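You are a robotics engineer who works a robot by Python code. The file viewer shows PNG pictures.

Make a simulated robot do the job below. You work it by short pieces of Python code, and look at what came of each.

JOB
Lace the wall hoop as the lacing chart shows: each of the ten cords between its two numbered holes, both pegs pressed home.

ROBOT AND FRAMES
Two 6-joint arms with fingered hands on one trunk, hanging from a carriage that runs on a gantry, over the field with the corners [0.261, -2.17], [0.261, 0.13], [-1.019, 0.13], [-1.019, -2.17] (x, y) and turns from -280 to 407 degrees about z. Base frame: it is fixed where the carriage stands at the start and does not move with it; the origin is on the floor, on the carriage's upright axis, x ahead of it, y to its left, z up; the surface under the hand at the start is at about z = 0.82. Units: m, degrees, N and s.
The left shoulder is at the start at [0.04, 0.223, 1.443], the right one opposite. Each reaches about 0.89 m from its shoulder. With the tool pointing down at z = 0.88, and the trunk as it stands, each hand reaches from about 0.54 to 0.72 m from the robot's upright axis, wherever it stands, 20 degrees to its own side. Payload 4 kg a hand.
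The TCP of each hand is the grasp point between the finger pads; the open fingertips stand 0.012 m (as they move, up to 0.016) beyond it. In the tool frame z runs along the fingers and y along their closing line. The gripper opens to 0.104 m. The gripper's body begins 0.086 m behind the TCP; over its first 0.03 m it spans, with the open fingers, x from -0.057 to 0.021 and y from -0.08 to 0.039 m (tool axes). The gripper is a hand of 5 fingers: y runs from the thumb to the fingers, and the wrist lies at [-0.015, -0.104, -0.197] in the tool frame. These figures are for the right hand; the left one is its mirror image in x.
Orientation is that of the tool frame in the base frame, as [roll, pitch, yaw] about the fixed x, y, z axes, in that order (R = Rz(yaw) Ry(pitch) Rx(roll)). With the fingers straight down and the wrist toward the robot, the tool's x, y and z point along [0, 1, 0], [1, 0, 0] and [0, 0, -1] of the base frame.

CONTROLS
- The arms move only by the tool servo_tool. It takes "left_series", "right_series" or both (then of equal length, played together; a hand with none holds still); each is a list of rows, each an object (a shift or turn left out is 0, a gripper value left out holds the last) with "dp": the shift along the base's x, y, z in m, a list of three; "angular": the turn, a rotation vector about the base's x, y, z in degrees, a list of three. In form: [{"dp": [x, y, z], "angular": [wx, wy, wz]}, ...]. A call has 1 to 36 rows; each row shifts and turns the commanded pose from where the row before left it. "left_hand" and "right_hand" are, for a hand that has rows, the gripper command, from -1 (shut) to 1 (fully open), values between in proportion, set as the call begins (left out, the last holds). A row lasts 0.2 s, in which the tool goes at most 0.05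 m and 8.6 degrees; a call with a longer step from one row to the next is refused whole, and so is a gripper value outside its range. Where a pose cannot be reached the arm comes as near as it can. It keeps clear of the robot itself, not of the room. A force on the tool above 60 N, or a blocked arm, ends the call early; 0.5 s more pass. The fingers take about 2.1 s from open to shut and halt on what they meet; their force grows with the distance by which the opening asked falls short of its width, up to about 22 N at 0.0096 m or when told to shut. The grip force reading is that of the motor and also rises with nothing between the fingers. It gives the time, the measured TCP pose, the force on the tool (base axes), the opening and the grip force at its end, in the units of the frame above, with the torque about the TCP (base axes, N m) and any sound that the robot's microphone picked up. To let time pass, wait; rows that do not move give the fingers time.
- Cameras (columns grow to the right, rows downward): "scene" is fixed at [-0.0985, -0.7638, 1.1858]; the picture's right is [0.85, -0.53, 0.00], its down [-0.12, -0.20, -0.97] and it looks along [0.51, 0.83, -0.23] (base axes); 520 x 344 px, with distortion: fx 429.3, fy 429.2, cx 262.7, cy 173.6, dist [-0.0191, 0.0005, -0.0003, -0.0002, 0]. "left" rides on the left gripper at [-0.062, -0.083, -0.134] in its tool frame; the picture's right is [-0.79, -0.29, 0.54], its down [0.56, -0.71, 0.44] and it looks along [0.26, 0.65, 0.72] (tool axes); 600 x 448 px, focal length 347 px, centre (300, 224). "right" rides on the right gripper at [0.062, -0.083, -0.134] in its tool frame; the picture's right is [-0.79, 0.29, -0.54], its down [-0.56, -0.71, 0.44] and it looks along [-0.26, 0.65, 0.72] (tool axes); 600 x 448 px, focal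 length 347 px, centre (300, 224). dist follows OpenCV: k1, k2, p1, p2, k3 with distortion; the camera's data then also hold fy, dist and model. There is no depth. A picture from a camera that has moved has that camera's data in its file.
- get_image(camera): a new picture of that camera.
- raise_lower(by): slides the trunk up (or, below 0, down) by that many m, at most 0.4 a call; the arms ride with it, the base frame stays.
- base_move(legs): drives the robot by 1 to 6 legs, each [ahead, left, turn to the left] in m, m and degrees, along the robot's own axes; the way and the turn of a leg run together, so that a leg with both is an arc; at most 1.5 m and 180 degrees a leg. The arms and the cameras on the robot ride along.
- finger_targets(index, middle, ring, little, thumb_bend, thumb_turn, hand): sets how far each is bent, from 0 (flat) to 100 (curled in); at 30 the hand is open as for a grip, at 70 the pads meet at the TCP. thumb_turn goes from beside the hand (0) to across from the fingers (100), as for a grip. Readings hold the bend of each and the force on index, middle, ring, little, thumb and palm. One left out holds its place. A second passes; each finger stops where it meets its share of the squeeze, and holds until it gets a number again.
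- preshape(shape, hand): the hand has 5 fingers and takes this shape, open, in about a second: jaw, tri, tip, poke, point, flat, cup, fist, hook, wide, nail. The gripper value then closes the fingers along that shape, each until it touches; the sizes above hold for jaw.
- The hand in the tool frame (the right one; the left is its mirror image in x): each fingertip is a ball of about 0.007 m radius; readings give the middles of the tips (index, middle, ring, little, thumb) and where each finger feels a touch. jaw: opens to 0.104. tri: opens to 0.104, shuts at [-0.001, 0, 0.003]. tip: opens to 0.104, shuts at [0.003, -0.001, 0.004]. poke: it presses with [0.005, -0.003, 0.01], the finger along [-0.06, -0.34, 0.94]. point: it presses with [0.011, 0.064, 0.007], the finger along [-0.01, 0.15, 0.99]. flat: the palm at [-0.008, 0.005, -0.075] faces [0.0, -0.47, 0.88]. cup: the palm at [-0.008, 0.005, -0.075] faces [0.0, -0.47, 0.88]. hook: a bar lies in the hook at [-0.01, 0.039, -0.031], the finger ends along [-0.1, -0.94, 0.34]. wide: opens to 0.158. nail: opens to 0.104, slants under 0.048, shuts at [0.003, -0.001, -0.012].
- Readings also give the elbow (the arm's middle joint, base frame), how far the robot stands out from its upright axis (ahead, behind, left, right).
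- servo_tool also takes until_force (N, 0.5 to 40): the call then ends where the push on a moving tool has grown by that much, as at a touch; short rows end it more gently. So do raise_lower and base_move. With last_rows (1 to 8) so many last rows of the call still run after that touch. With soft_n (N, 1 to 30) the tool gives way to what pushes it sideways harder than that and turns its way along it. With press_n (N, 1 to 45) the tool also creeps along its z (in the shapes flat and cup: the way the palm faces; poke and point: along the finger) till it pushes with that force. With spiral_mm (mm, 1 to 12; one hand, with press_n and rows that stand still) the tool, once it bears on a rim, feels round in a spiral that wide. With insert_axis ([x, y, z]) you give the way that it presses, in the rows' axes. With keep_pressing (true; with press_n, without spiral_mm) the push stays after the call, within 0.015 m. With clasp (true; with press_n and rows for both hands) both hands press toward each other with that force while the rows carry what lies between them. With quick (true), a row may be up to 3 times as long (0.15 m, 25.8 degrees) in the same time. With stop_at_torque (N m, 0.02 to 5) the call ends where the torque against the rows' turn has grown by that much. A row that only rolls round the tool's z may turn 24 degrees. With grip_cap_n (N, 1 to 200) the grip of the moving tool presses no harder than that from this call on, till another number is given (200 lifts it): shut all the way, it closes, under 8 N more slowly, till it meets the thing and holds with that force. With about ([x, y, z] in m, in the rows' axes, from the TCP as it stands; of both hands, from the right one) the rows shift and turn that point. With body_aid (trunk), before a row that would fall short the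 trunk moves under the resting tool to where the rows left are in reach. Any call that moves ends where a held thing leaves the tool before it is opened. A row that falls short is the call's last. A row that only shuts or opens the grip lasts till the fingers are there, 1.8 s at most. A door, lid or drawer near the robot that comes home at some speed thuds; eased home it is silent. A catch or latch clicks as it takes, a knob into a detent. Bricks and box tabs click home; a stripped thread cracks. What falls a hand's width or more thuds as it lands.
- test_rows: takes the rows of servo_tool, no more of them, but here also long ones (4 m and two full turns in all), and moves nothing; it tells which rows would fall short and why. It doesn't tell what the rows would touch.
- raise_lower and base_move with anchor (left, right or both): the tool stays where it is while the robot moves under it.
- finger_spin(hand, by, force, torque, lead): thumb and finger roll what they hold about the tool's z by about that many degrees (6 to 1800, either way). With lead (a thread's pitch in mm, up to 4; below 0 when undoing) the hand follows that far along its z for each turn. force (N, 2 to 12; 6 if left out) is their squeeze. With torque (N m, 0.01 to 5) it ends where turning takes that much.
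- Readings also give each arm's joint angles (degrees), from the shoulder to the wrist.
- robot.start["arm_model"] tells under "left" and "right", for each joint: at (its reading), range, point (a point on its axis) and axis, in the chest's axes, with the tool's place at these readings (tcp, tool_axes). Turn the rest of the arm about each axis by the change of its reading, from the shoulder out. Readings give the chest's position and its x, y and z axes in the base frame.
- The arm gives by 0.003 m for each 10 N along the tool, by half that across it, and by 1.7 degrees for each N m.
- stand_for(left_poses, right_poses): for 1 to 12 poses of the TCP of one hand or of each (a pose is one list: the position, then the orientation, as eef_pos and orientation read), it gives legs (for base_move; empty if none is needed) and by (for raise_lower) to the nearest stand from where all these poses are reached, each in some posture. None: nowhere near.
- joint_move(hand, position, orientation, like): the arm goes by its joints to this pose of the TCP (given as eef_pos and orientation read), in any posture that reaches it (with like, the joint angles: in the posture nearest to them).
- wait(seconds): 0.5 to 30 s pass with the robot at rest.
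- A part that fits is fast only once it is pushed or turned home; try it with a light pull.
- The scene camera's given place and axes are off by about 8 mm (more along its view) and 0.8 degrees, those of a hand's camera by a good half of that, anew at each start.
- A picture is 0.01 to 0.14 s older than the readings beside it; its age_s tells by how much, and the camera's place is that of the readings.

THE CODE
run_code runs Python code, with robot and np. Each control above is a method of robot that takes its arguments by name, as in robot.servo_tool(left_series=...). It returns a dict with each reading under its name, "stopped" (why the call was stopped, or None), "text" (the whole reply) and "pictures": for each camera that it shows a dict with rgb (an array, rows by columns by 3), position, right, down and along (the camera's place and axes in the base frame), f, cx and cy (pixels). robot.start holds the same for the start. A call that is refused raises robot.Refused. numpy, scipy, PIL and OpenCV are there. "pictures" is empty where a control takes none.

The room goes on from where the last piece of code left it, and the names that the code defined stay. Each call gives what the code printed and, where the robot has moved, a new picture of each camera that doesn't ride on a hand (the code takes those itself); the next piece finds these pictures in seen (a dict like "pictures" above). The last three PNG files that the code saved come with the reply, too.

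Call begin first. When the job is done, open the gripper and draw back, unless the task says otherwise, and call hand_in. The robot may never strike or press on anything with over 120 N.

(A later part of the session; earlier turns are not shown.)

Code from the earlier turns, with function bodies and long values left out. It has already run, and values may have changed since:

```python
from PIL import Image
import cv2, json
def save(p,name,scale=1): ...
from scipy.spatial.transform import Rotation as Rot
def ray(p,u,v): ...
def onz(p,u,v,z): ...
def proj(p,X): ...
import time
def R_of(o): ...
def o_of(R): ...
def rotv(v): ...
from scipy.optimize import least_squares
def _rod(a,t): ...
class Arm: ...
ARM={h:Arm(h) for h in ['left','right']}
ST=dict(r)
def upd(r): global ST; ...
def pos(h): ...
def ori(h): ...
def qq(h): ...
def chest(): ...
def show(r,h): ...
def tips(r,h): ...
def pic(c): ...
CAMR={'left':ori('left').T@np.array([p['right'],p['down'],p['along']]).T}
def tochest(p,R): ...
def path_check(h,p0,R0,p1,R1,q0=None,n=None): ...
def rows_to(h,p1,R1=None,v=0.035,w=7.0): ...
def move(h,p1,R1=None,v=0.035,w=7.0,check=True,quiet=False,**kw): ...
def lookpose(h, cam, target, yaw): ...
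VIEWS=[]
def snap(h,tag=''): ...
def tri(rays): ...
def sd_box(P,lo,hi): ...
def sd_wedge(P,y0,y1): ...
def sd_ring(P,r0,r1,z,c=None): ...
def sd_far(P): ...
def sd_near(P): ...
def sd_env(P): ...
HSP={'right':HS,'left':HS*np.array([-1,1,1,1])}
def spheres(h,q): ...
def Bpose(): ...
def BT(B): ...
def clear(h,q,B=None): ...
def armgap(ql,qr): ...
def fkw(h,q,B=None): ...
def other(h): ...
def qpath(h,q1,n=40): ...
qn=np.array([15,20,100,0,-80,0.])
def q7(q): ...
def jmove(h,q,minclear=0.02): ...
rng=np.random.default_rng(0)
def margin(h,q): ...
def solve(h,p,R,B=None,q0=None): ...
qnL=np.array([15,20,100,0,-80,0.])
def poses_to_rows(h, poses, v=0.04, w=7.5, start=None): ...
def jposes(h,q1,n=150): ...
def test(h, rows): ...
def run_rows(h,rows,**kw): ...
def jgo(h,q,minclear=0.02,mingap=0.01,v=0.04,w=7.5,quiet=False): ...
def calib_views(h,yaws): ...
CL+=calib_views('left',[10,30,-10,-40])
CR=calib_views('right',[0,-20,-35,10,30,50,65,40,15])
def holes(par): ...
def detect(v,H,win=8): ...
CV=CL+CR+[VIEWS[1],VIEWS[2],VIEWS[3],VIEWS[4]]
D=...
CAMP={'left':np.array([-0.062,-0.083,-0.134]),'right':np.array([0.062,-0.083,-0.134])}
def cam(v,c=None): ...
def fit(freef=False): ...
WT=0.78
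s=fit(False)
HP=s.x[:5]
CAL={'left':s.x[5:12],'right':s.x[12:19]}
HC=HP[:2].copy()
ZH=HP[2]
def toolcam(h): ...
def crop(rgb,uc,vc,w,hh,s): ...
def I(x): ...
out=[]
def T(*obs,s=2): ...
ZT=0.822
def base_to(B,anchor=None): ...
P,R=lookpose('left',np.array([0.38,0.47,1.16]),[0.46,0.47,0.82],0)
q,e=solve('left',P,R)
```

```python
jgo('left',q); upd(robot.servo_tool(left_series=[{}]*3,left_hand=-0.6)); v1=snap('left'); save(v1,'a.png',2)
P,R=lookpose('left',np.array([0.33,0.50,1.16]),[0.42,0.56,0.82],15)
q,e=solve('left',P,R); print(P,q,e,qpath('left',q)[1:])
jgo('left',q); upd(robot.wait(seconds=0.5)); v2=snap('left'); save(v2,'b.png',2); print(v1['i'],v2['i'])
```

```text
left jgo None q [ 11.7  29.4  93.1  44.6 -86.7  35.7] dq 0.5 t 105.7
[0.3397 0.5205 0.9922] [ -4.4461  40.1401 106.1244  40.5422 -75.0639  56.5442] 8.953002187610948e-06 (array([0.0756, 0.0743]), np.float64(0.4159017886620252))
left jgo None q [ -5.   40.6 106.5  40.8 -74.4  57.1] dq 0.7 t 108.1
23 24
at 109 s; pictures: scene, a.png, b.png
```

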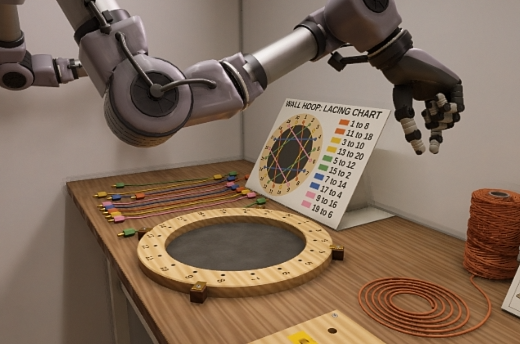

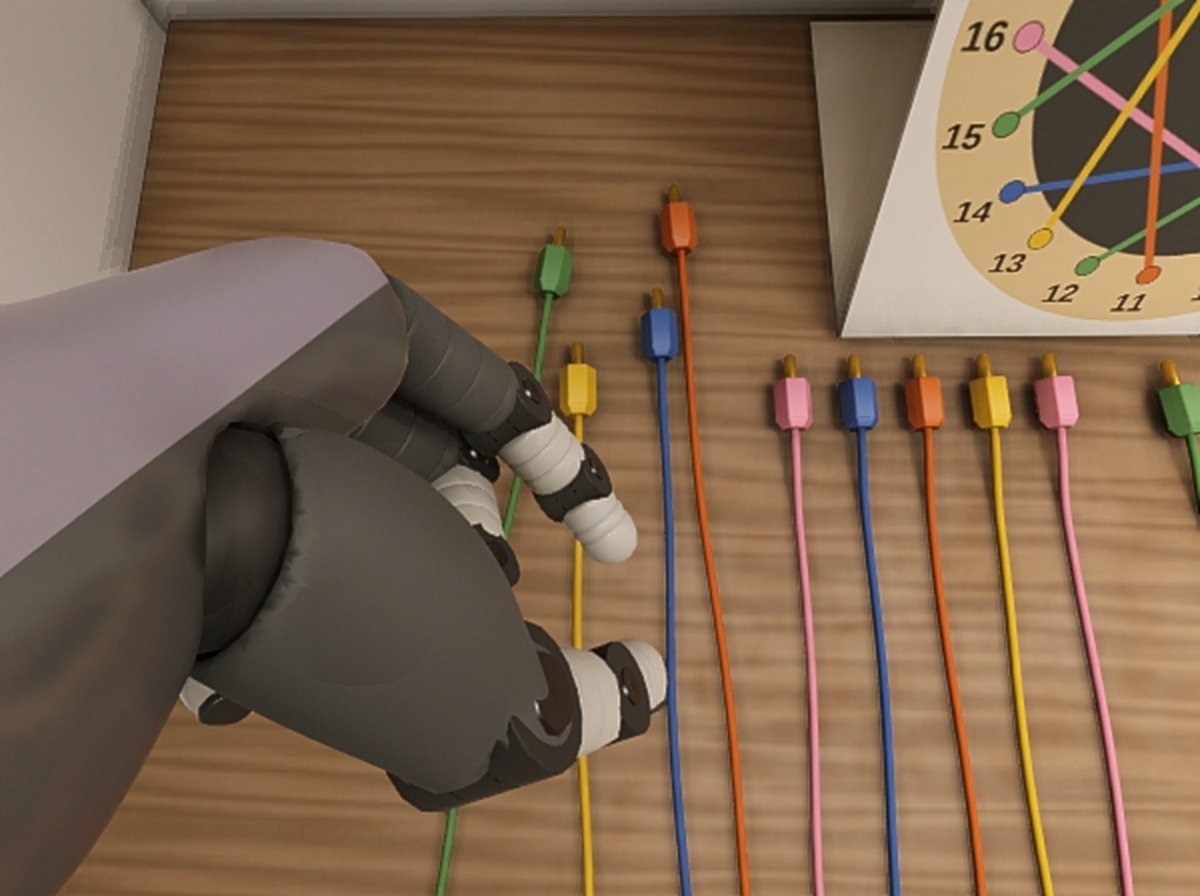

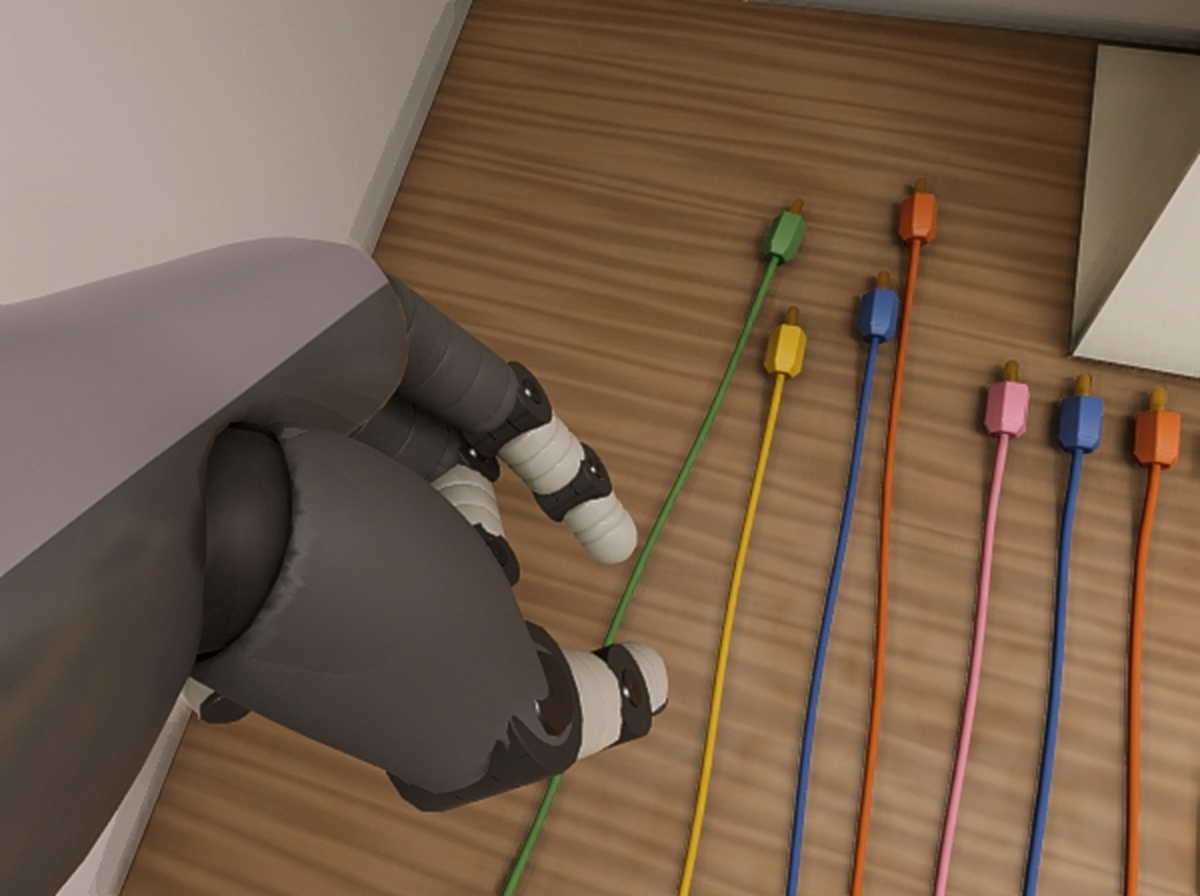

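```python
from scipy.optimize import minimize
print('wall',onz(cam(v1),84,10,ZT),onz(cam(v2),61,446,ZT),onz(cam(v1),421,168,ZT))
for n,(u,w) in dict(green=(553,268),yellow=(578,390),blue=(659,332),orange=(678,226),pink=(793,403),wood=(300,150),wood2=(1000,700),pin=(918,367),orange2=(925,403),finger=(600,530)).items():
    px=v1['rgb'][w//2-1:w//2+2,u//2-1:u//2+2].reshape(-1,3).mean(0); print(n,px.round(),cv2.cvtColor(np.uint8([[px]]),cv2.COLOR_RGB2HSV)[0,0], (px/px.sum()).round(3))
```

```text
wall [0.7138 0.7163 0.822 ] [0.1701 0.7161 0.822 ] [0.5176 0.3474 0.822 ]
green [ 96. 130.  73.] [ 48 111 129] [0.322 0.433 0.245]
yellow [211. 170.  58.] [ 22 185 211] [0.481 0.387 0.133]
blue [ 84. 104. 151.] [111 114 150] [0.247 0.307 0.446]
orange [190.  97.  47.] [ 11 193 189] [0.569 0.291 0.14 ]
pink [226. 155. 166.] [175  80 226] [0.413 0.283 0.304]
wood [112.  80.  50.] [ 15 143 112] [0.464 0.331 0.205]
wood2 [162. 128.  96.] [ 15 104 162] [0.419 0.331 0.25 ]
pin [147. 100.  26.] [ 18 210 147] [0.539 0.364 0.097]
orange2 [210. 117.  67.] [ 11 175 210] [0.534 0.298 0.169]
finger [184. 174. 160.] [ 16  33 184] [0.355 0.336 0.309]
at 109 s; pictures: none, as the robot has not moved
```

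```python
def sg(x): return np.clip(x,-1,1)
def cscore(rgb,col):
    im=rgb.astype(float)+4; f1=np.log(im[...,0]/im[...,1]); f2=np.log(im[...,1]/im[...,2])
    if col=='green': s=np.minimum(sg((0.0-f1)/0.12),sg((f2-0.12)/0.1))
    elif col=='blue': s=np.minimum(sg((0.06-f1)/0.1),sg((-0.06-f2)/0.14))
    elif col=='pink': s=np.minimum(sg((f1-f2-0.17)/0.14),np.minimum(sg((0.2-f2)/0.08),sg((f1-0.17)/0.06)))
    elif col=='orange': s=np.minimum(sg((f1-0.47)/0.1),sg((f1-0.5*f2)/0.1))
    elif col=='yellow': s=np.minimum(sg((f2-0.72)/0.2),sg((0.36-f1)/0.07))
    elif col=='pin': s=np.minimum(sg((f2-0.72)/0.25),sg((0.55*f2-f1)/0.1))
    return s
RH,LH,LP,RP=0.0092,0.0255,0.0138,0.0029
def pegpts(c,Rp):
    an=np.radians(np.arange(6)*60); ring=np.c_[np.zeros(6),np.cos(an),np.sin(an)]
    head=np.vstack([ring*RH+[LH/2,0,0],ring*RH+[-LH/2+0.004,0,0],ring*0.0065+[-LH/2,0,0]])
    an=np.radians(np.arange(10)*36); ring=np.c_[np.zeros(10),np.cos(an),np.sin(an)]
    pin=np.vstack([ring*RP+[LH/2,0,0],ring*RP+[LH/2+LP-0.002,0,0],ring*RP*0.55+[LH/2+LP,0,0]])
    return c+head@Rp.T,c+pin@Rp.T
def hull(uv): return cv2.convexHull(uv.astype(np.float32))[:,0].astype(float)
def inside(H,G,soft=0.45):
    e=np.roll(H,-1,0)-H; n=np.c_[e[:,1],-e[:,0]]; n/=np.linalg.norm(n,axis=1)[:,None]+1e-9
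    off=(n*H).sum(1); sgn=np.sign(off-n@H.mean(0)); d=(G@(n*sgn[:,None]).T-off*sgn).max(1)
    return 1/(1+np.exp(np.clip(d/soft,-30,30)))
class PV:
    def __init__(s,c,col,c0,rad=0.036,occ=False):
        s.c=c; uv=proj(c,c0); r=rad*c['f']/((c0-c['position'])@c['along']); Hh,W=c['rgb'].shape[:2]
        x0,x1,y0,y1=int(max(0,uv[0]-r)),int(min(W,uv[0]+r)),int(max(0,uv[1]-r)),int(min(Hh,uv[1]+r))
        sub=c['rgb'][y0:y1,x0:x1]; yy,xx=np.mgrid[y0:y1,x0:x1]; s.G=np.c_[xx.ravel(),yy.ravel()].astype(float)
        s.sh=cscore(sub,col).ravel(); s.sp=cscore(sub,'pin').ravel(); s.r=r; s.uv=uv
        if occ:
            im=sub.astype(float)+4; grey=((np.abs(np.log(im[...,0]/im[...,2])-0.15)<0.2)&(np.abs(np.log(im[...,0]/im[...,1])-0.06)<0.11)).ravel()
            s.sh[grey]=np.maximum(s.sh[grey],-0.1); s.sp[grey]=np.maximum(s.sp[grey],-0.1)
    def score(s,c,Rp,soft=0.45):
        hd,pn=pegpts(c,Rp); a=inside(hull(proj(s.c,hd)),s.G,soft); b=inside(hull(proj(s.c,pn)),s.G,soft)*(1-a)
        return (a@s.sh+1.5*b@s.sp)/s.r**2*30
def overlay(c,cp,Rp,size=None,S=300):
    uv=proj(c,cp); w=int(size or 0.075*c['f']/((cp-c['position'])@c['along'])); s=max(2,int(round(S/w)))
    im,f,_=crop(c['rgb'],uv[0],uv[1],w,w,s)
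    for P in pegpts(cp,Rp): cv2.polylines(im,[np.round(f(hull(proj(c,P)))).astype(np.int32)],True,(0,255,255),1)
    return cv2.resize(im,(S,S),interpolation=cv2.INTER_AREA if im.shape[0]>S else cv2.INTER_LINEAR)
ZP=ZT+0.008
def fit_flat(cams,col,xy,yaw,search=False):
    c0=np.r_[xy,ZP]; pv=[PV(c,col,c0,0.04) for c in cams]
    f=lambda x,soft:-sum(p.score(np.r_[x[:2]/1000,ZP],rotv([0,0,x[2]*2]),soft) for p in pv)
    x=np.r_[np.array(xy)*1000,yaw/2]
    if search: x=min([np.r_[x[:2],y/2] for y in range(-180,180,20)],key=lambda x:f(x,1.0))
    for soft,st in ((1.2,3),(0.45,0.7)):
        o=minimize(f,x,args=(soft,),method='Nelder-Mead',options=dict(initial_simplex=np.vstack([x,x+np.eye(3)*st]),xatol=0.02,fatol=1e-3)); x=o.x
    return x[:2]/1000,(x[2]*2+180)%360-180,-o.fun/len(pv)
PEG={}
c1=cam(v1); c0_=cam(VIEWS[0]); out=[]
for n,(u,w) in dict(green2=(553,268),yellow2=(578,390),blue2=(659,332),orange2=(678,226),pink2=(793,403),blue1=(858,403),orange1=(924,402),yellow1=(990,402),pink1=(1056,401)).items():
    xy,yaw,sc=fit_flat([c1],n[:-1],onz(c1,u/2,w/2,ZP)[:2],0); PEG[n+'F']=(xy,yaw); print(n,xy,round(yaw,1),round(sc,2)); out.append(overlay(c1,np.r_[xy,ZP],rotv([0,0,yaw]),S=200))
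for n,(u,w) in dict(yellow2=(557,565),blue2=(668,492),orange2=(726,348),pink2=(802,582),blue1=(880,581),orange1=(958,581),yellow1=(1036,580),pink1=(1115,579)).items():
    xy,yaw,sc=fit_flat([c0_],n[:-1],onz(c0_,u/2,w/2,ZP)[:2],180); PEG[n+'N']=(xy,yaw); print(n,xy,round(yaw,1),round(sc,2)); out.append(overlay(c0_,np.r_[xy,ZP],rotv([0,0,yaw]),S=200))
c=cam(VIEWS[1]); xy,yaw,sc=fit_flat([c],'green',onz(c,505,313,ZP)[:2],180); PEG['green1N']=(xy,yaw); print('green1N',xy,yaw); out.append(overlay(c,np.r_[xy,ZP],rotv([0,0,yaw]),S=200))
c=cam(VIEWS[3]); xy,yaw,sc=fit_flat([c],'green',onz(c,246,41,ZP)[:2],0); PEG['green1F']=(xy,yaw); print('green1F',xy,yaw)
Image.fromarray(np.vstack([np.hstack(out[i:i+6]) for i in (0,6,12)])).save('a.png')
```

```text
green2 [0.5487 0.494 ] -8.7 7.29
yellow2 [0.4858 0.4811] 1.5 6.98
blue2 [0.5147 0.4407] 2.5 6.94
orange2 [0.5724 0.43  ] 3.1 8.96
pink2 [0.4785 0.3773] 0.4 8.54
blue1 [0.4783 0.3456] 1.0 7.05
orange1 [0.4784 0.3147] -0.9 8.15
yellow1 [0.478  0.2812] 3.9 3.94
pink1 [0.4785 0.2503] 1.2 9.11
yellow2 [0.125  0.4769] -179.9 7.24
blue2 [0.1535 0.4314] -179.1 7.11
orange2 [0.2121 0.4078] -176.0 5.68
pink2 [0.1171 0.377 ] 179.7 9.15
blue1 [0.1173 0.3452] 179.7 7.45
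orange1 [0.1174 0.3143] -178.1 7.44
yellow1 [0.1177 0.2808] 177.0 2.19
pink1 [0.1172 0.2495] 178.3 9.33
green1N [0.1148 0.1524] -173.91198467186018
green1F [0.4725 0.1878] 5.992679525335291
at 109 s; pictures: a.png
```

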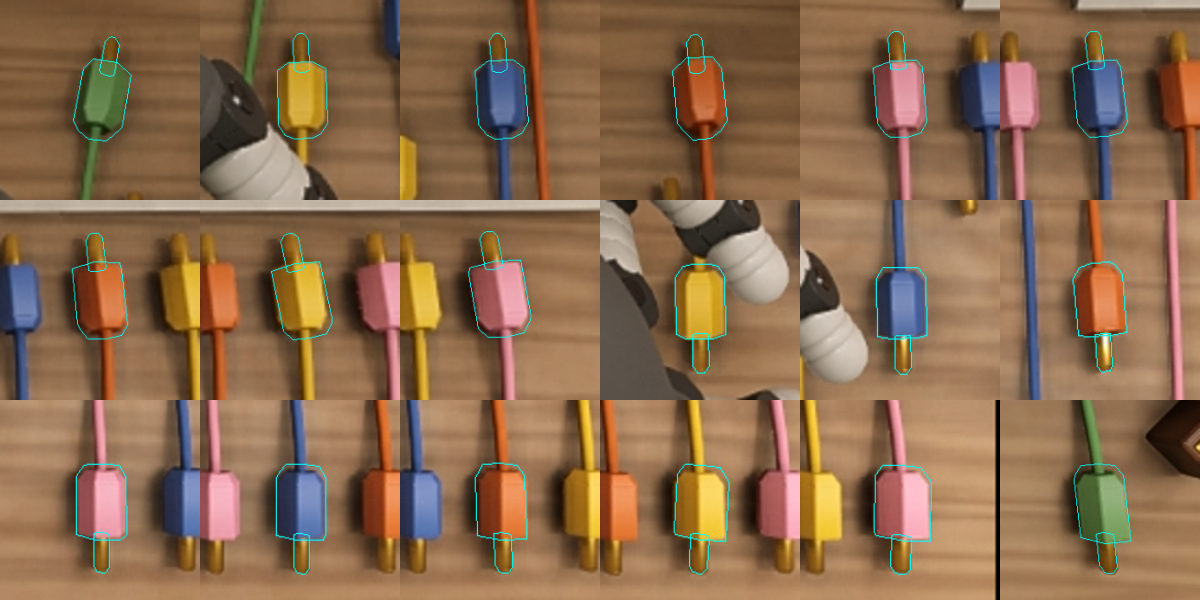

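```python
RH,LH,LP=0.0088,0.025,0.0138
PI_=np.array([-0.0072,0.0148,0.0037]); PT_=np.array([0.0003,-0.016,0.0032])
def pinch(h,theta,skew=1.0):
    m=np.array([1,1,1]) if h=='left' else np.array([-1,1,1])
    u=PI_-PT_; u[0]*=skew; u/=np.linalg.norm(u); g=np.array([-0.0036,0.0,0.0035])
    w=np.array([0,0,1.])-u*u[2]; w/=np.linalg.norm(w); l=np.cross(u,w); t=np.radians(theta)
    a=np.cos(t)*l+np.sin(t)*w; dn=np.cos(t)*w-np.sin(t)*l
    a=a*m; up=-dn*m; g=g*m
    return g,np.array([a,np.cross(up,a),up]).T     # peg frame in tool frame (x pin, z up at pickup)
def tool_for(c,Rp,G):
    g,Rg=G; R=Rp@Rg.T; return np.asarray(c)-R@g,R
def Rins(hang):
    # peg frame, pin down; peg z (hand side) points to horizontal direction hang
    z=np.array([np.cos(np.radians(hang)),np.sin(np.radians(hang)),0]); x=np.array([0,0,-1.]); return np.array([x,np.cross(z,x),z]).T
SEEDS=[np.array(s,float) for s in ([15,20,100,0,-60,0],[15,20,80,40,-60,-110],[15,20,80,-40,-60,110],[15,30,80,80,-50,0],[15,30,80,-80,-50,0],[15,20,80,0,50,-100],[15,20,80,0,50,100],[0,80,90,60,-50,-100],[0,80,90,-30,-50,100],[15,20,80,100,50,-100],[15,20,80,-100,50,100])]
def sols(h,p,R,B):
    out=[]
    for s in SEEDS:
        q,e=solve(h,p,R,B,s)
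        if e<3e-4 and not any(np.abs(q-o).max()<2 for o in out): out.append(q)
    return out
G=pinch('left',47)
P,R=tool_for([0.43,0.315,ZP],np.eye(3),G); print(P,o_of(R))
for B in ([-0.15,0.1,0,1.44],[-0.15,0.1,0,1.3],[-0.15,0.1,0,1.2],[-0.05,0.1,0,1.44],[-0.05,0.1,0,1.3],[-0.05,-0.05,20,1.35],[-0.1,0.12,-20,1.35]):
    print(B)
    for q in sols('left',P,R,B): print('   ',q.round(),np.round(clear('left',q,B),3))
for hang in range(0,360,30):
    P,R=tool_for(np.r_[HC,ZH+0.012],Rins(hang),G); print('hang',hang)
    for B in ([-0.25,-0.15,0,1.4],):
        for q in sols('left',P,R,B): print('   ',q.round(),np.round(clear('left',q,B),3))
```

```text
[0.4298 0.3159 0.8349] [164.94   -45.0761  19.5723]
[-0.15, 0.1, 0, 1.44]
    [  14.    9.   62.   75.  -45. -135.] [ 0.073 -0.   ]
    [ 17.   9.  34. -79.  44.   9.] [ 0.073 -0.   ]
[-0.15, 0.1, 0, 1.3]
    [   7.   10.   96.   55.  -55. -103.] [ 0.073 -0.   ]
    [   9.   16.   73. -102.   47.   52.] [ 0.063 -0.   ]
[-0.15, 0.1, 0, 1.2]
    [  9.  11. 110.  50. -65. -88.] [ 0.021 -0.   ]
    [  11.   22.   89. -110.   54.   73.] [ 0.008 -0.   ]
[-0.05, 0.1, 0, 1.44]
    [  -5.   10.   84.   74.  -43. -129.] [ 0.073 -0.   ]
    [ -3.  11.  59. -80.  42.  17.] [ 0.073 -0.   ]
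[-0.05, 0.1, 0, 1.3]
    [-10.  13. 113.  56. -52. -99.] [ 0.073 -0.   ]
    [ -9.  21.  91. -99.  43.  55.] [ 0.064 -0.   ]
[-0.05, -0.05, 20, 1.35]
    [  16.   10.   76.   71.  -68. -128.] [ 0.073 -0.   ]
    [ 18.  13.  50. -96.  64.  27.] [ 0.073 -0.   ]
[-0.1, 0.12, -20, 1.35]
    [-23.  30. 108.  61. -21. -89.] [ 0.073 -0.   ]
    [-21.  30.  85. -65.  22.  34.] [ 0.073 -0.   ]
hang 0
hang 30
hang 60
    [ 23.   2.  64.  48. -71. -12.] [0.083 0.02 ]
    [  25.   10.   42. -118.   63.  147.] [0.083 0.02 ]
hang 90
    [  7.  -3.  83.  29. -54.  18.] [0.083 0.02 ]
hang 120
    [ -0. -15.  85. -10. -37.  57.] [0.083 0.02 ]
hang 150
    [ -1. -23.  73. -63. -37. 119.] [0.083 0.02 ]
    [ -2. -12.  92. 144.  47. -82.] [0.083 0.02 ]
hang 180
hang 210
hang 240
hang 270
hang 300
hang 330
at 109 s; pictures: none, as the robot has not moved
```

```python
def bfk(h,Q):
    a=ARM[h]; N=len(Q); R=np.tile(np.eye(3),(N,1,1)); t=np.zeros((N,3)); P=np.empty((N,6,3)); A=np.empty((N,6,3))
    for i in range(6):
        P[:,i]=R@a.pt[i]+t; A[:,i]=R@a.ax[i]; x=a.ax[i]
        K=np.array([[0,-x[2],x[1]],[x[2],0,-x[0]],[-x[1],x[0],0]]); th=np.radians(Q[:,i]-a.at[i])[:,None,None]
        Ri=np.eye(3)+np.sin(th)*K+(1-np.cos(th))*(K@K); ti=a.pt[i]-Ri@a.pt[i]
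        t=(R@ti[...,None])[...,0]+t; R=R@Ri
    return R@a.tcp+t,R@a.R0,P,A
def bik(h,p,R,Q0,it=25):
    a=ARM[h]; Q=np.array(Q0,float); E=np.ones(len(Q)); act=np.arange(len(Q))
    for k in range(it+1):
        pp,RR,P,A=bfk(h,Q[act]); e=np.c_[p[act]-pp,0.3*Rot.from_matrix(R[act]@RR.transpose(0,2,1)).as_rotvec()]
        E[act]=np.linalg.norm(e,axis=1); m=E[act]>5e-5
        if k==it or not m.any(): break
        act=act[m]; J=np.concatenate([np.cross(A[m],pp[m][:,None]-P[m]),0.3*A[m]],2)
        dq=np.linalg.solve(J@J.transpose(0,2,1)+2e-5*np.eye(6),J@e[m][...,None])[...,0]
        dq*=np.minimum(1,0.5/np.abs(dq).max(1))[:,None]
        Q[act]=np.clip(Q[act]+np.degrees(dq),a.rng[:,0],a.rng[:,1])
    return Q,E
def bsph(h,Q):
    p,R,P,A=bfk(h,Q)
    S=[P[:,1]+(P[:,2]-P[:,1])*s for s in np.linspace(0.3,1,5)]+[P[:,3]]+[P[:,3]+(P[:,4]-P[:,3])*s for s in (0.25,0.5,0.75)]+[P[:,4],P[:,5]]
    rs=np.array([0.058]*5+[0.05]+[0.042]*3+[0.052,0.042])
    H=p[:,None]+HSP[h][:,:3]@R.transpose(0,2,1)
    return np.concatenate([np.stack(S,1),H],1),np.r_[rs,HSP[h][:,3]]
def bB(B):
    B=np.atleast_2d(B); return B[:,[0,1,3]],Rot.from_euler('z',B[:,2:3],degrees=True).as_matrix()
def btoc(B,p,R):
    c,C=bB(B); Ct=C.transpose(0,2,1); return (Ct@(p-c)[...,None])[...,0],Ct@R
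def bworld(B,S):
    c,C=bB(B); return c[:,None]+S@C.transpose(0,2,1)
def bmargin(h,Q): return np.minimum(Q-ARM[h].rng[:,0],ARM[h].rng[:,1]-Q).min(1)
def bcond(h,Q):
    pp,RR,P,A=bfk(h,Q); J=np.concatenate([np.cross(A,pp[:,None]-P),0.3*A],2); return np.linalg.svd(J,compute_uv=False)[:,-1]
def bgap(Sa,ra,Sb,rb): return (np.linalg.norm(Sa[:,:,None]-Sb[:,None],axis=-1)-ra[:,None]-rb[None]).min((1,2))
def sd_trunk(S): return sd_box(S,[-0.09,-0.10,-0.20],[0.13,0.10,1.0])
def blook(h,camp,target,roll,px):
    # batch: camera at camp, target at pixel px, roll about the sight line
    n=target-camp; n/=np.linalg.norm(n,axis=1)[:,None]
    d=np.array([0,0,-1.])-n*(-n[:,2:3]); d/=np.linalg.norm(d,axis=1)[:,None]; r=np.cross(d,n)
    W=np.stack([r,d,n],2)@Rot.from_euler('z',roll[:,None],degrees=True).as_matrix()
    m=np.c_[(px-[300,224])/346.8,np.ones(len(px))]; m/=np.linalg.norm(m,axis=1)[:,None]
    ax=np.cross(m,[0,0,1.]); ax*= (np.arccos(m[:,2])/(np.linalg.norm(ax,axis=1)+1e-12))[:,None]
    Rt=W@Rot.from_rotvec(ax).as_matrix()@CAMR[h].T
    return camp-Rt@CAMP[h],Rt
def observers(B,qL,target,dist=(0.18,0.26),el=(10,45),az=(0,360),N=3000,h='right',gap=0.035,envc=0.05,los=True,px=((90,230),(110,330))):
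    azs=rng.uniform(*az,N); els=rng.uniform(*el,N); ds=rng.uniform(*dist,N)
    dv=np.c_[np.cos(np.radians(azs))*np.cos(np.radians(els)),np.sin(np.radians(azs))*np.cos(np.radians(els)),np.sin(np.radians(els))]
    camp=target+dv*ds[:,None]; roll=rng.uniform(-100,100,N); pxs=np.c_[rng.uniform(*px[0],N),rng.uniform(*px[1],N)]
    if h=='left': pxs[:,0]=600-pxs[:,0]
    p,R=blook(h,camp,np.tile(target,(N,1)),roll,pxs)
    Hw=p[:,None]+HSP[h][:,:3]@R.transpose(0,2,1); ok=(sd_env(Hw)-HSP[h][:,3]).min(1)>envc
    SL,rL=bsph(other(h),np.array([qL])); SLw=bworld(B,SL)
    ok&=bgap(Hw,HSP[h][:,3],SLw,rL)>gap
    if los:
        v=SLw[0]-target; s=np.clip(dv@v.T,0,ds[:,None]); dd=np.linalg.norm(v[None]-s[...,None]*dv[:,None],axis=-1)-rL
        ok&=dd.min(1)>0.004
    i=np.where(ok)[0]
    if not len(i): return None
    pc,Rc=btoc(B,p[i],R[i]); Q,E=bik(h,pc,Rc,np.tile([15,20,90,0,-60,0.],(len(i),1)),20)
    m=(E<3e-4)&(bmargin(h,Q)>7)&(Q[:,4]<-18)&(Q[:,1]>-8); i=i[m]; Q=Q[m]
    if not len(i): return None
    S,r=bsph(h,Q); m=((sd_env(bworld(B,S))-r).min(1)>envc)&(bgap(S,r,SL,rL)>gap)&((sd_trunk(S)-r)[:,2:].min(1)>0.0)&(bcond(h,Q)>0.025); i=i[m]; Q=Q[m]
    if not len(i): return None
    return dict(Q=Q,az=azs[i],el=els[i],d=ds[i],roll=roll[i],px=pxs[i])
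jgo('left',qnL)
r=upd(robot.base_move(legs=[[-0.12,-0.15,0]])); B=Bpose(); print(B)
P,R=tool_for([0.25,0.03,1.12],Rins(90),G); qs=sols('left',P,R,B); print(qs)
t0=time.time(); O=observers(B,qs[0],P-0.06*R[:,2],dist=(0.24,0.32),el=(-25,40),los=False,N=6000); print(time.time()-t0,len(O['Q']),np.histogram(O['az'],12,(0,360))[0])
```

```text
left jgo None q [ 14.9  20.2 100.2   0.2 -79.9   0.3] dq 0.3 t 110.7
[-0.2171 -0.051   0.1833  1.4433]
[array([  5.1616, -21.3851, 126.5153,   8.1534, -93.9145,  25.9909]), array([   5.2975,   11.1753,  117.6345, -144.7065,   79.6807, -141.2151])]
3.464787006378174 501 [  0   0   0   0   0   0   0  34 265 200   2   0]
at 113 s; pictures: scene
```

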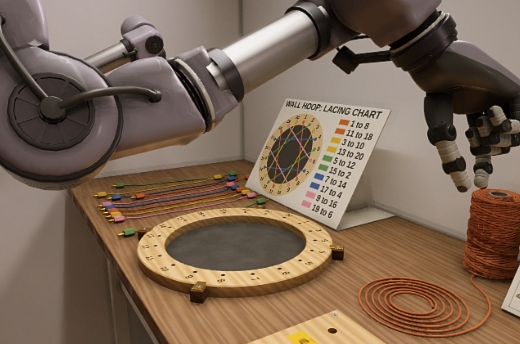

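```python
P,R=tool_for([0.25,0.10,1.05],Rins(75),G); q=sols('left',P,R,B)[0]; print(q)
jgo('left',q)
O=observers(B,qq('left'),P-0.07*R[:,2]-0.03*R[:,1],dist=(0.28,0.36),el=(-10,40),los=False,N=5000,px=((140,200),(150,260))); print(len(O['Q']),np.histogram(O['az'],12,(0,360))[0])
def drawhand(v,h,s=2):
    c=cam(v); im=np.array(Image.fromarray(v['rgb']).resize((600*s,448*s),Image.LANCZOS))
    for x in HSP[h]:
        w=pos(h)+ori(h)@x[:3]; cv2.circle(im,I((proj(c,w)+.5)*s),int(s*x[3]*c['f']/((w-c['position'])@c['along'])),(0,255,0),1)
    return im
HV=[]
for nm,key in (('a.png',O['az']+O['el']*0.7),('b.png',-O['az']+O['el']*0.7)):
    for i in np.argsort(key)[:20]:
        try: jgo('right',O['Q'][i]); break
        except RuntimeError as e: print(str(e)[:80])
    upd(robot.wait(seconds=0.5)); v=snap('right'); HV.append(v); print(O['az'][i],O['el'][i]); Image.fromarray(drawhand(v,'left')).save(nm)
```

```text
[  3.8032   7.323  115.771   41.6008 -84.0347  23.9984]
left jgo None q [  4.4   7.3 115.5  41.4 -84.5  24.1] dq 0.6 t 114.8
176 [ 0  0  0  0  0  0  0  0 97 79  0  0]
right jgo None q [-13.3  -5.4 111.5  98.6 -58.  -92.8] dq 0.5 t 119.4
240.28163999743367 -9.523709202862925
right jgo None q [  42.4   -4.8   54.    98.8 -108.4 -143.8] dq 0.4 t 122.5
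291.32404956906504 -3.292228195506688
at 123 s; pictures: scene, a.png, b.png
```

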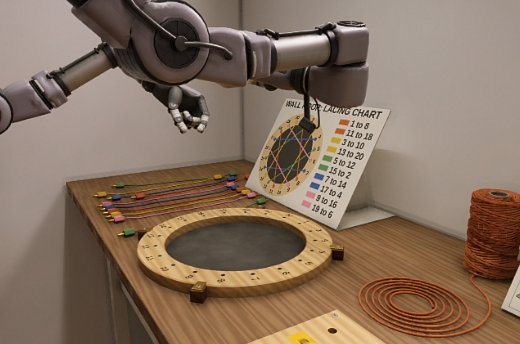

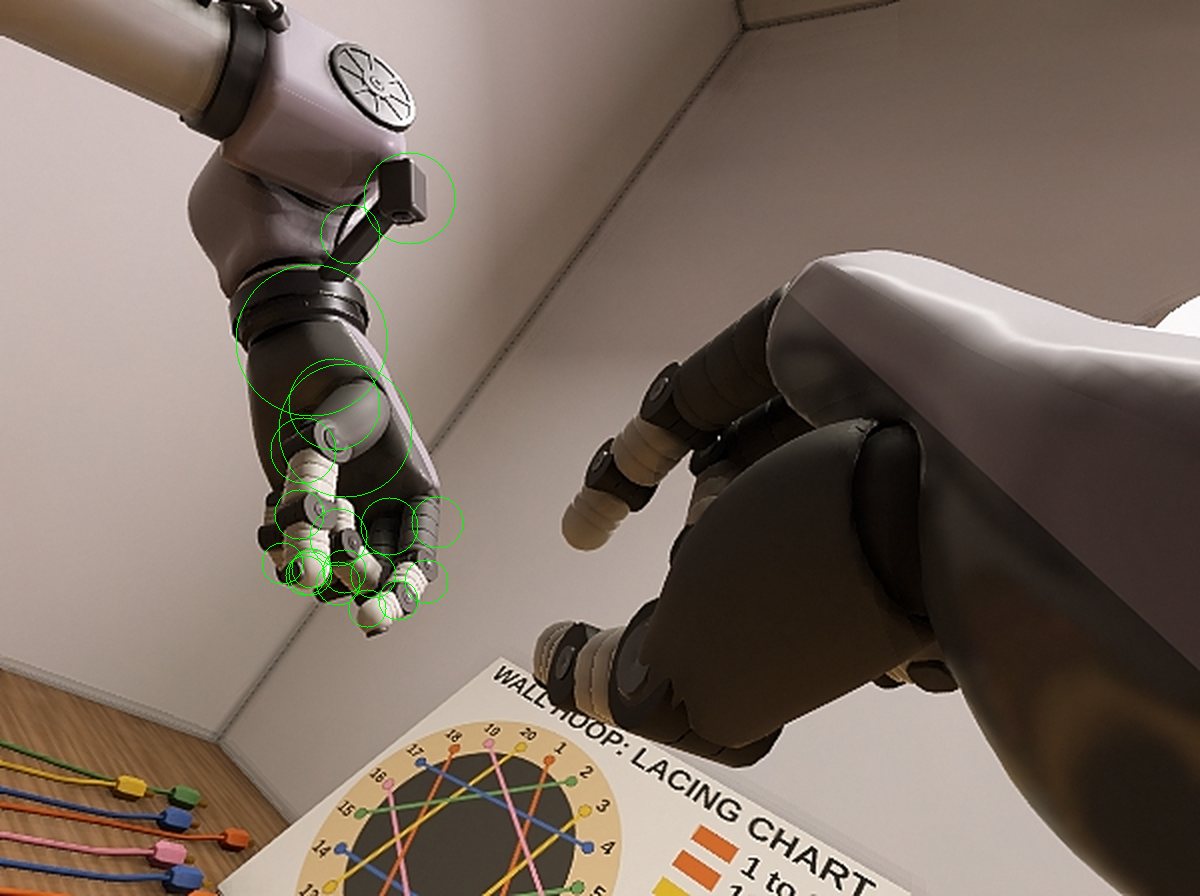

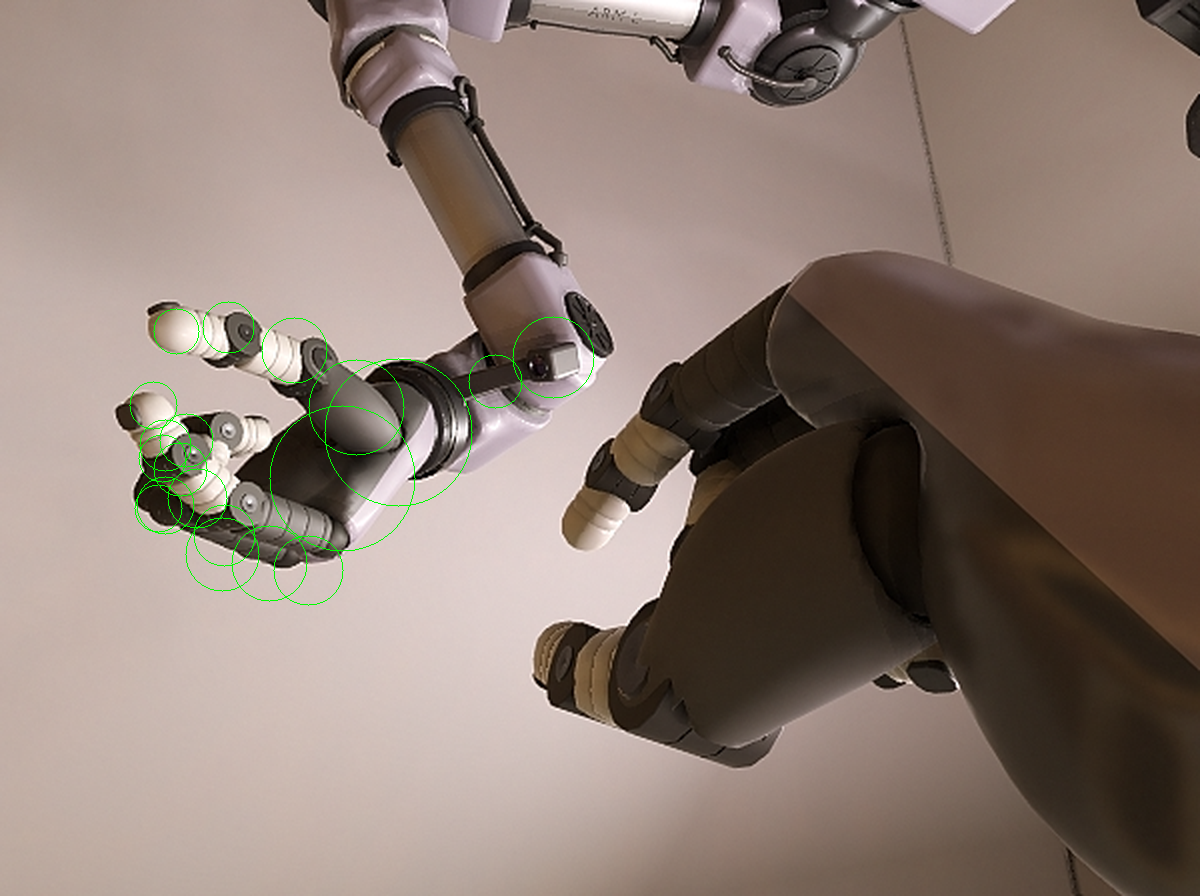

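```python
out=[]
for v in HV:
    c=cam(v); ctr=pos('left')+ori('left')@np.array([0.01,0.005,-0.025]); uv=proj(c,ctr); im,f,_=crop(v['rgb'],uv[0],uv[1],130,130,6)
    for t in np.array(ST['left_fingertips']): cv2.circle(im,I(f(proj(c,pos('left')+ori('left')@t))),4,(255,0,0),-1)
    for x in HSP['left'][8:14]:
        w=pos('left')+ori('left')@x[:3]; cv2.circle(im,I(f(proj(c,w))),int(6*x[3]*c['f']/((w-c['position'])@c['along'])),(0,255,0),1)
    out.append(im)
Image.fromarray(np.hstack(out)).save('a.png')
jgo('right',qn)
```

```text
right jgo None q [ 15.1  20.3  99.8   0.3 -80.1   0. ] dq 0.3 t 129.1
at 129 s; pictures: scene, a.png
```

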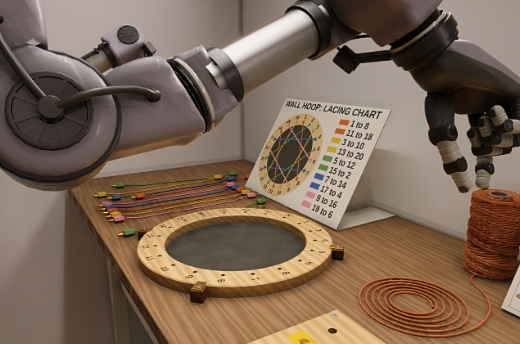

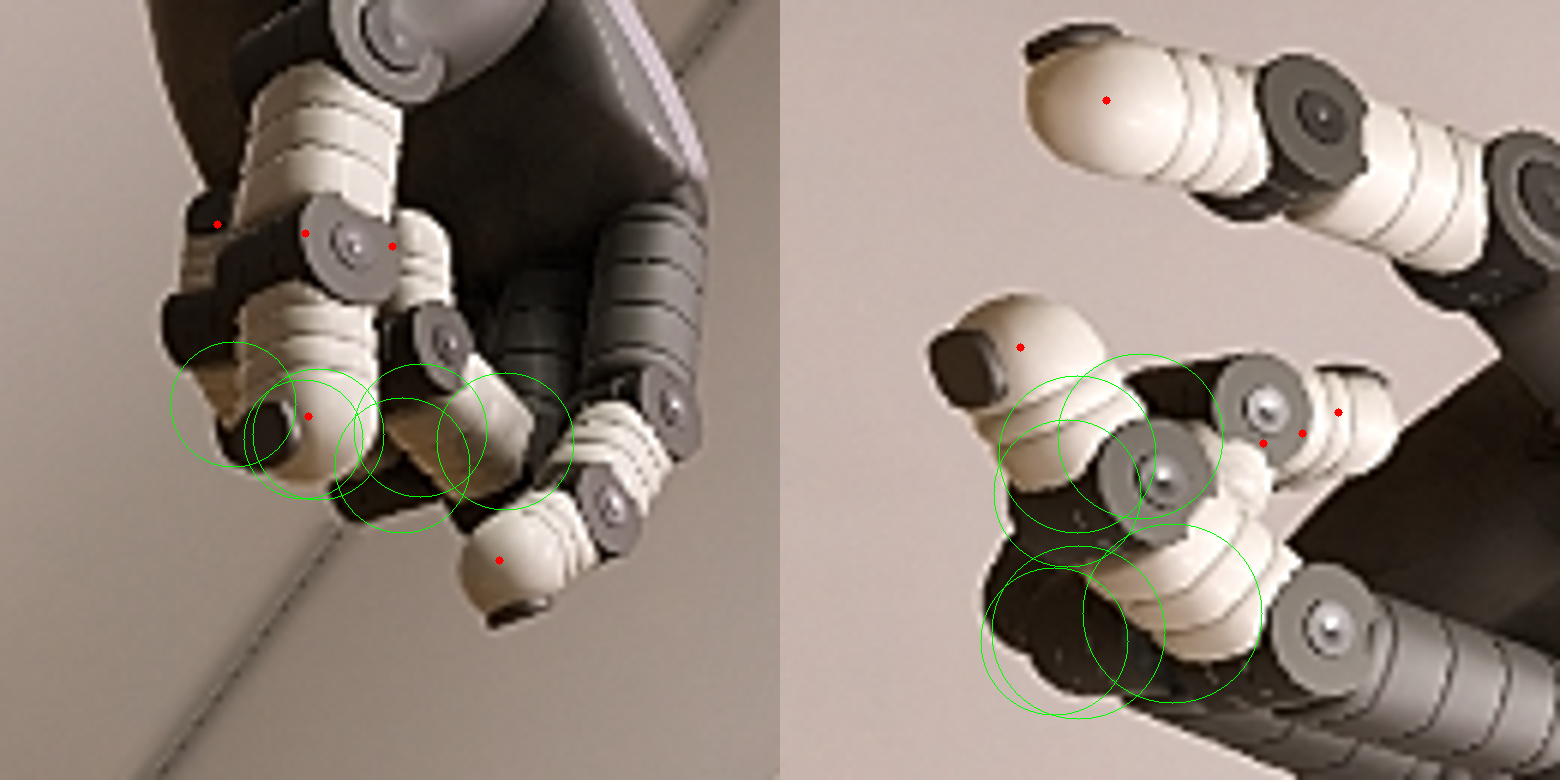

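```python
HS=np.array([[0.007,0.0148,0.0037,0.0075],[0.008,0.025,-0.009,0.009],[0.01,0.036,-0.033,0.011],[0.011,0.037,-0.072,0.014],
 [0.0,-0.016,0.0032,0.0085],[0.0,-0.026,-0.016,0.01],[0.001,-0.036,-0.042,0.013],[0.002,-0.035,-0.08,0.02],
 [-0.01,0.024,-0.024,0.01],[-0.029,0.023,-0.028,0.01],[-0.048,0.02,-0.042,0.009],[-0.01,0.0,-0.032,0.009],[-0.027,-0.002,-0.038,0.009],[-0.044,-0.002,-0.047,0.009],
 [-0.045,0.028,-0.075,0.015],[-0.016,0.033,-0.072,0.015],[-0.015,-0.01,-0.10,0.033],[-0.015,-0.05,-0.135,0.04],[0.066,-0.089,-0.142,0.017],[0.035,-0.085,-0.145,0.014]])
HSP={'right':HS,'left':HS*np.array([-1,1,1,1])}
YW=0.712
def sd_near(P):
    d=np.minimum(sd_box(P,[0.058,-2.3,0],[0.75,0.8,ZT]),sd_ring(P,0.140,0.195,ZH))
    for a in (45,135,225,315):
        d=np.minimum(d,sd_ring(P,-1,0.014,ZH+0.005,HC+0.204*np.array([np.cos(np.radians(a)),np.sin(np.radians(a))])))
    return d
def dense(wps,dp=0.03,da=8):
    out=[wps[0]]
    for (p0,R0),(p1,R1) in zip(wps[:-1],wps[1:]):
        rv=Rot.from_matrix(R1@R0.T).as_rotvec(); n=max(1,int(np.ceil(max(np.linalg.norm(p1-p0)/dp,np.degrees(np.linalg.norm(rv))/da))))
        out+=[(p0+(p1-p0)*s,Rot.from_rotvec(rv*s).as_matrix()@R0) for s in np.arange(1,n+1)/n]
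    return out
def track(h,Bs,Q0,poses,qo=None,first=30):
    # follow poses from many stands; returns quality numbers
    Q=np.array(Q0,float); N=len(Q); ok=np.ones(N,bool); mg=np.full(N,99.); cd=np.full(N,9.); cl=np.full(N,9.); gp=np.full(N,9.); q2=np.full(N,99.); Qs=[]
    if qo is not None: So,ro=bsph(other(h),np.atleast_2d(qo))
    for k,(p,R) in enumerate(poses):
        i=np.where(ok)[0]
        if not len(i): break
        pc,Rc=btoc(Bs[i],p,R); Qn,E=bik(h,pc,Rc,Q[i],first if k==0 else 6)
        ok[i]=(E<5e-4)&((np.abs(Qn-Q[i]).max(1)<25)|(k==0)); Q[i]=Qn; Qs.append(Q.copy())
        mg[i]=np.minimum(mg[i],bmargin(h,Qn)); cd[i]=np.minimum(cd[i],bcond(h,Qn)); q2[i]=np.minimum(q2[i],Qn[:,1])
        S,r=bsph(h,Qn); cl[i]=np.minimum(cl[i],(sd_env(bworld(Bs[i],S[:,:11]))-r[:11]).min(1)); gp[i]=np.minimum(gp[i],(sd_trunk(S)-r)[:,2:].min(1)+0.03)
        if qo is not None: gp[i]=np.minimum(gp[i],bgap(S,r,So if len(So)==1 else So[i],ro))
    sc=np.minimum.reduce([mg/20,cd/0.06,cl/0.06,gp/0.06,(q2+12)/15]); sc[~ok]=-9
    return dict(score=sc,Qs=np.array(Qs),mg=mg,cd=cd,cl=cl,gp=gp,q2=q2)
def idle_clear(h,Bs,q):
    S,r=bsph(h,np.atleast_2d(q)); return (sd_env(bworld(Bs,S))-r).min(1)
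def handclear(h,P,R,skip=(0,4)):
    H=HSP[h]; d=sd_env(P+H[:,:3]@R.T)-H[:,3]; d[list(skip)]=9; return d.min().round(4),int(d.argmin())
def randB(N,x=(-0.35,0.1),y=(-0.2,0.125),hd=(-25,45),z=(1.33,1.53)): return np.c_[rng.uniform(*x,N),rng.uniform(*y,N),rng.uniform(*hd,N),rng.uniform(*z,N)]
G20=pinch('left',20); G49=pinch('left',49); E3=np.eye(3); UP=np.array([0,0,1.])
xy=PEG['orange1F'][0]; cF=np.r_[xy,ZP+0.002]; cF2=cF+[-0.055,0,0]
wps=[tool_for(cF+0.05*UP,E3,G20),tool_for(cF,E3,G20),tool_for(cF2,E3,G20),tool_for(cF2,E3,G49),tool_for(cF2+0.33*UP,E3,G49)]
print([handclear('left',*w) for w in wps])
Bs=randB(500); t0=time.time(); T_=track('left',Bs,np.tile([10,15,75,65,-50,-120.],(500,1)),dense(wps),qn); sc=np.minimum(T_['score'],idle_clear('right',Bs,qn)/0.06); print(time.time()-t0)
for i in np.argsort(-sc)[:8]: print(Bs[i].round(2),sc[i].round(2),T_['Qs'][0][i].round(),T_['Qs'][-1][i].round(),[T_[k][i].round(3) for k in ('mg','cd','cl','gp','q2')])
```

```text
[(np.float64(0.0492), 9), (np.float64(0.0137), 1), (np.float64(0.0137), 1), (np.float64(0.0105), 5), (np.float64(0.2579), 1)]
0.4830436706542969
[-0.18  0.1  -6.83  1.37] 0.99 [ 31.  14.  66.  51. -71. -86.] [ 17.  32. 124.  54. -69. -61.] [np.float64(19.785), np.float64(0.068), np.float64(0.071), np.float64(0.15), np.float64(13.164)]
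[-0.13  0.08  6.31  1.35] 0.89 [ 33.   1.  70.  42. -80. -89.] [ 26.   8. 125.  49. -90. -71.] [np.float64(19.181), np.float64(0.084), np.float64(0.071), np.float64(0.105), np.float64(1.422)]
[-0.14 -0.05  1.06  1.34] 0.83 [ 35.  22.  61.  60. -80. -96.] [ 16.  57. 117.  85. -55. -70.] [np.float64(26.583), np.float64(0.052), np.float64(0.071), np.float64(0.179), np.float64(19.929)]
[-0.12  0.07  7.05  1.4 ] 0.68 [ 34.   2.  57.  44. -72. -98.] [ 19.   9. 122.  50. -83. -78.] [np.float64(21.829), np.float64(0.041), np.float64(0.071), np.float64(0.106), np.float64(1.512)]
[-0.16  0.09  6.43  1.35] 0.67 [ 41.   0.  54.  42. -74. -94.] [ 30.   4. 117.  46. -89. -76.] [np.float64(23.26), np.float64(0.04), np.float64(0.071), np.float64(0.103), np.float64(0.26)]
[-0.07 -0.05  3.61  1.41] 0.67 [  24.   20.   66.   62.  -75. -100.] [ -6.  69. 125.  89. -33. -75.] [np.float64(18.752), np.float64(0.04), np.float64(0.071), np.float64(0.167), np.float64(18.269)]
[-0.07  0.02  3.56  1.42] 0.65 [ 21.  13.  72.  54. -74. -95.] [  1.  41. 131.  66. -56. -68.] [np.float64(13.08), np.float64(0.068), np.float64(0.071), np.float64(0.14), np.float64(11.382)]
[ -0.1    0.1  -10.48   1.49] 0.64 [ 14.  17.  67.  59. -58. -95.] [-18.  43. 131.  46. -38. -58.] [np.float64(12.732), np.float64(0.05), np.float64(0.071), np.float64(0.155), np.float64(15.648)]
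at 129 s; pictures: none, as the robot has not moved
```

```python
def bpath_clear(Ba,Bb,n=8):
    Bs=np.array([Ba+(Bb-Ba)*s for s in np.linspace(0,1,n)])
    return min(idle_clear(h,Bs,qq(h)).min() for h in ARM)
def base_to(Bt,minc=0.04,anchor=None):
    import itertools
    B0=Bpose(); Bt=np.array(Bt,float); best=None
    for order in itertools.permutations('xtz'):
        B=B0.copy(); c=9
        for o in order:
            Bn=B.copy(); ix={'x':[0,1],'t':[2],'z':[3]}[o]; Bn[ix]=Bt[ix]; c=min(c,bpath_clear(B,Bn)); B=Bn
        if best is None or c>best[0]+1e-3: best=(c,order)
    if best[0]<minc and anchor is None: raise RuntimeError(f'base path clearance {best}')
    kw={} if anchor is None else {'anchor':anchor}
    for o in best[1]:
        B=Bpose(); r=None
        if o=='z' and abs(Bt[3]-B[3])>0.004: r=robot.raise_lower(by=float(Bt[3]-B[3]),**kw)
        if o=='t' and abs(Bt[2]-B[2])>0.7: r=robot.base_move(legs=[[0,0,float(Bt[2]-B[2])]],**kw)
        if o=='x' and np.linalg.norm(Bt[:2]-B[:2])>0.005:
            d=rotv([0,0,-B[2]])[:2,:2]@(Bt[:2]-B[:2]); r=robot.base_move(legs=[[float(d[0]),float(d[1]),0]],**kw)
        if r is not None:
            upd(r)
            if r['stopped']: raise RuntimeError('base stopped: '+str(r['stopped']))
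    print('base',Bpose().round(3),'clear',round(best[0],3))
def fine(h,P,R,tol=0.0006,n=3,**kw):
    for k in range(n):
        e=P-pos(h); a=np.degrees(Rot.from_matrix(R@ori(h).T).as_rotvec())
        if np.linalg.norm(e)<tol and np.linalg.norm(a)<0.4: break
        upd(robot.servo_tool(**{h+'_series':rows_to(h,P,R)+[{}]},**kw))
    return ((pos(h)-P)*1000).round(1)
base_to([-0.14,0.07,-3,1.39])
P,R=tool_for(cF+0.04*UP,E3,G20); q,e=solve('left',P,R,None,[25,15,70,55,-70,-90.]); print(q,e)
P2,R2=tool_for(cF+[-0.03,0,0.09],E3,G20); q,e=solve('left',P2,R2,None,q)
jgo('left',q); upd(robot.servo_tool(left_series=[{}]*4,left_hand=-0.55))
move('left',*tool_for(cF+0.035*UP,E3,G20)); v=snap('left'); save(v,'a.png',2); tips(ST,'left')
```

```text
base [-0.14   0.07  -3.055  1.391] clear 0.101
[ 26.606   13.1102  66.9765  52.1196 -70.6384 -90.841 ] 1.800270554702151e-06
left jgo None q [ 19.4  15.7  86.1  52.  -77.3 -80.3] dq 0.5 t 135.9
left stop None err mm [-0.3  0.1 -0.6] deg [ 0.1  0.  -0.1] q [ 26.8  12.9  65.9  52.1 -70.1 -91.6] F [-0.3, 0.1, 0.1]
[62.0, 93.0, 95.0, 96.0, 61.0, 100.0] [[-0.0073, 0.0179, 0.0036], [0.0098, -0.0041, -0.0473], [0.0262, -0.0068, -0.0555], [0.0422, -0.0102, -0.062], [0.0002, -0.0187, 0.0032]] 0.0243
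at 138 s; pictures: scene, a.png
```

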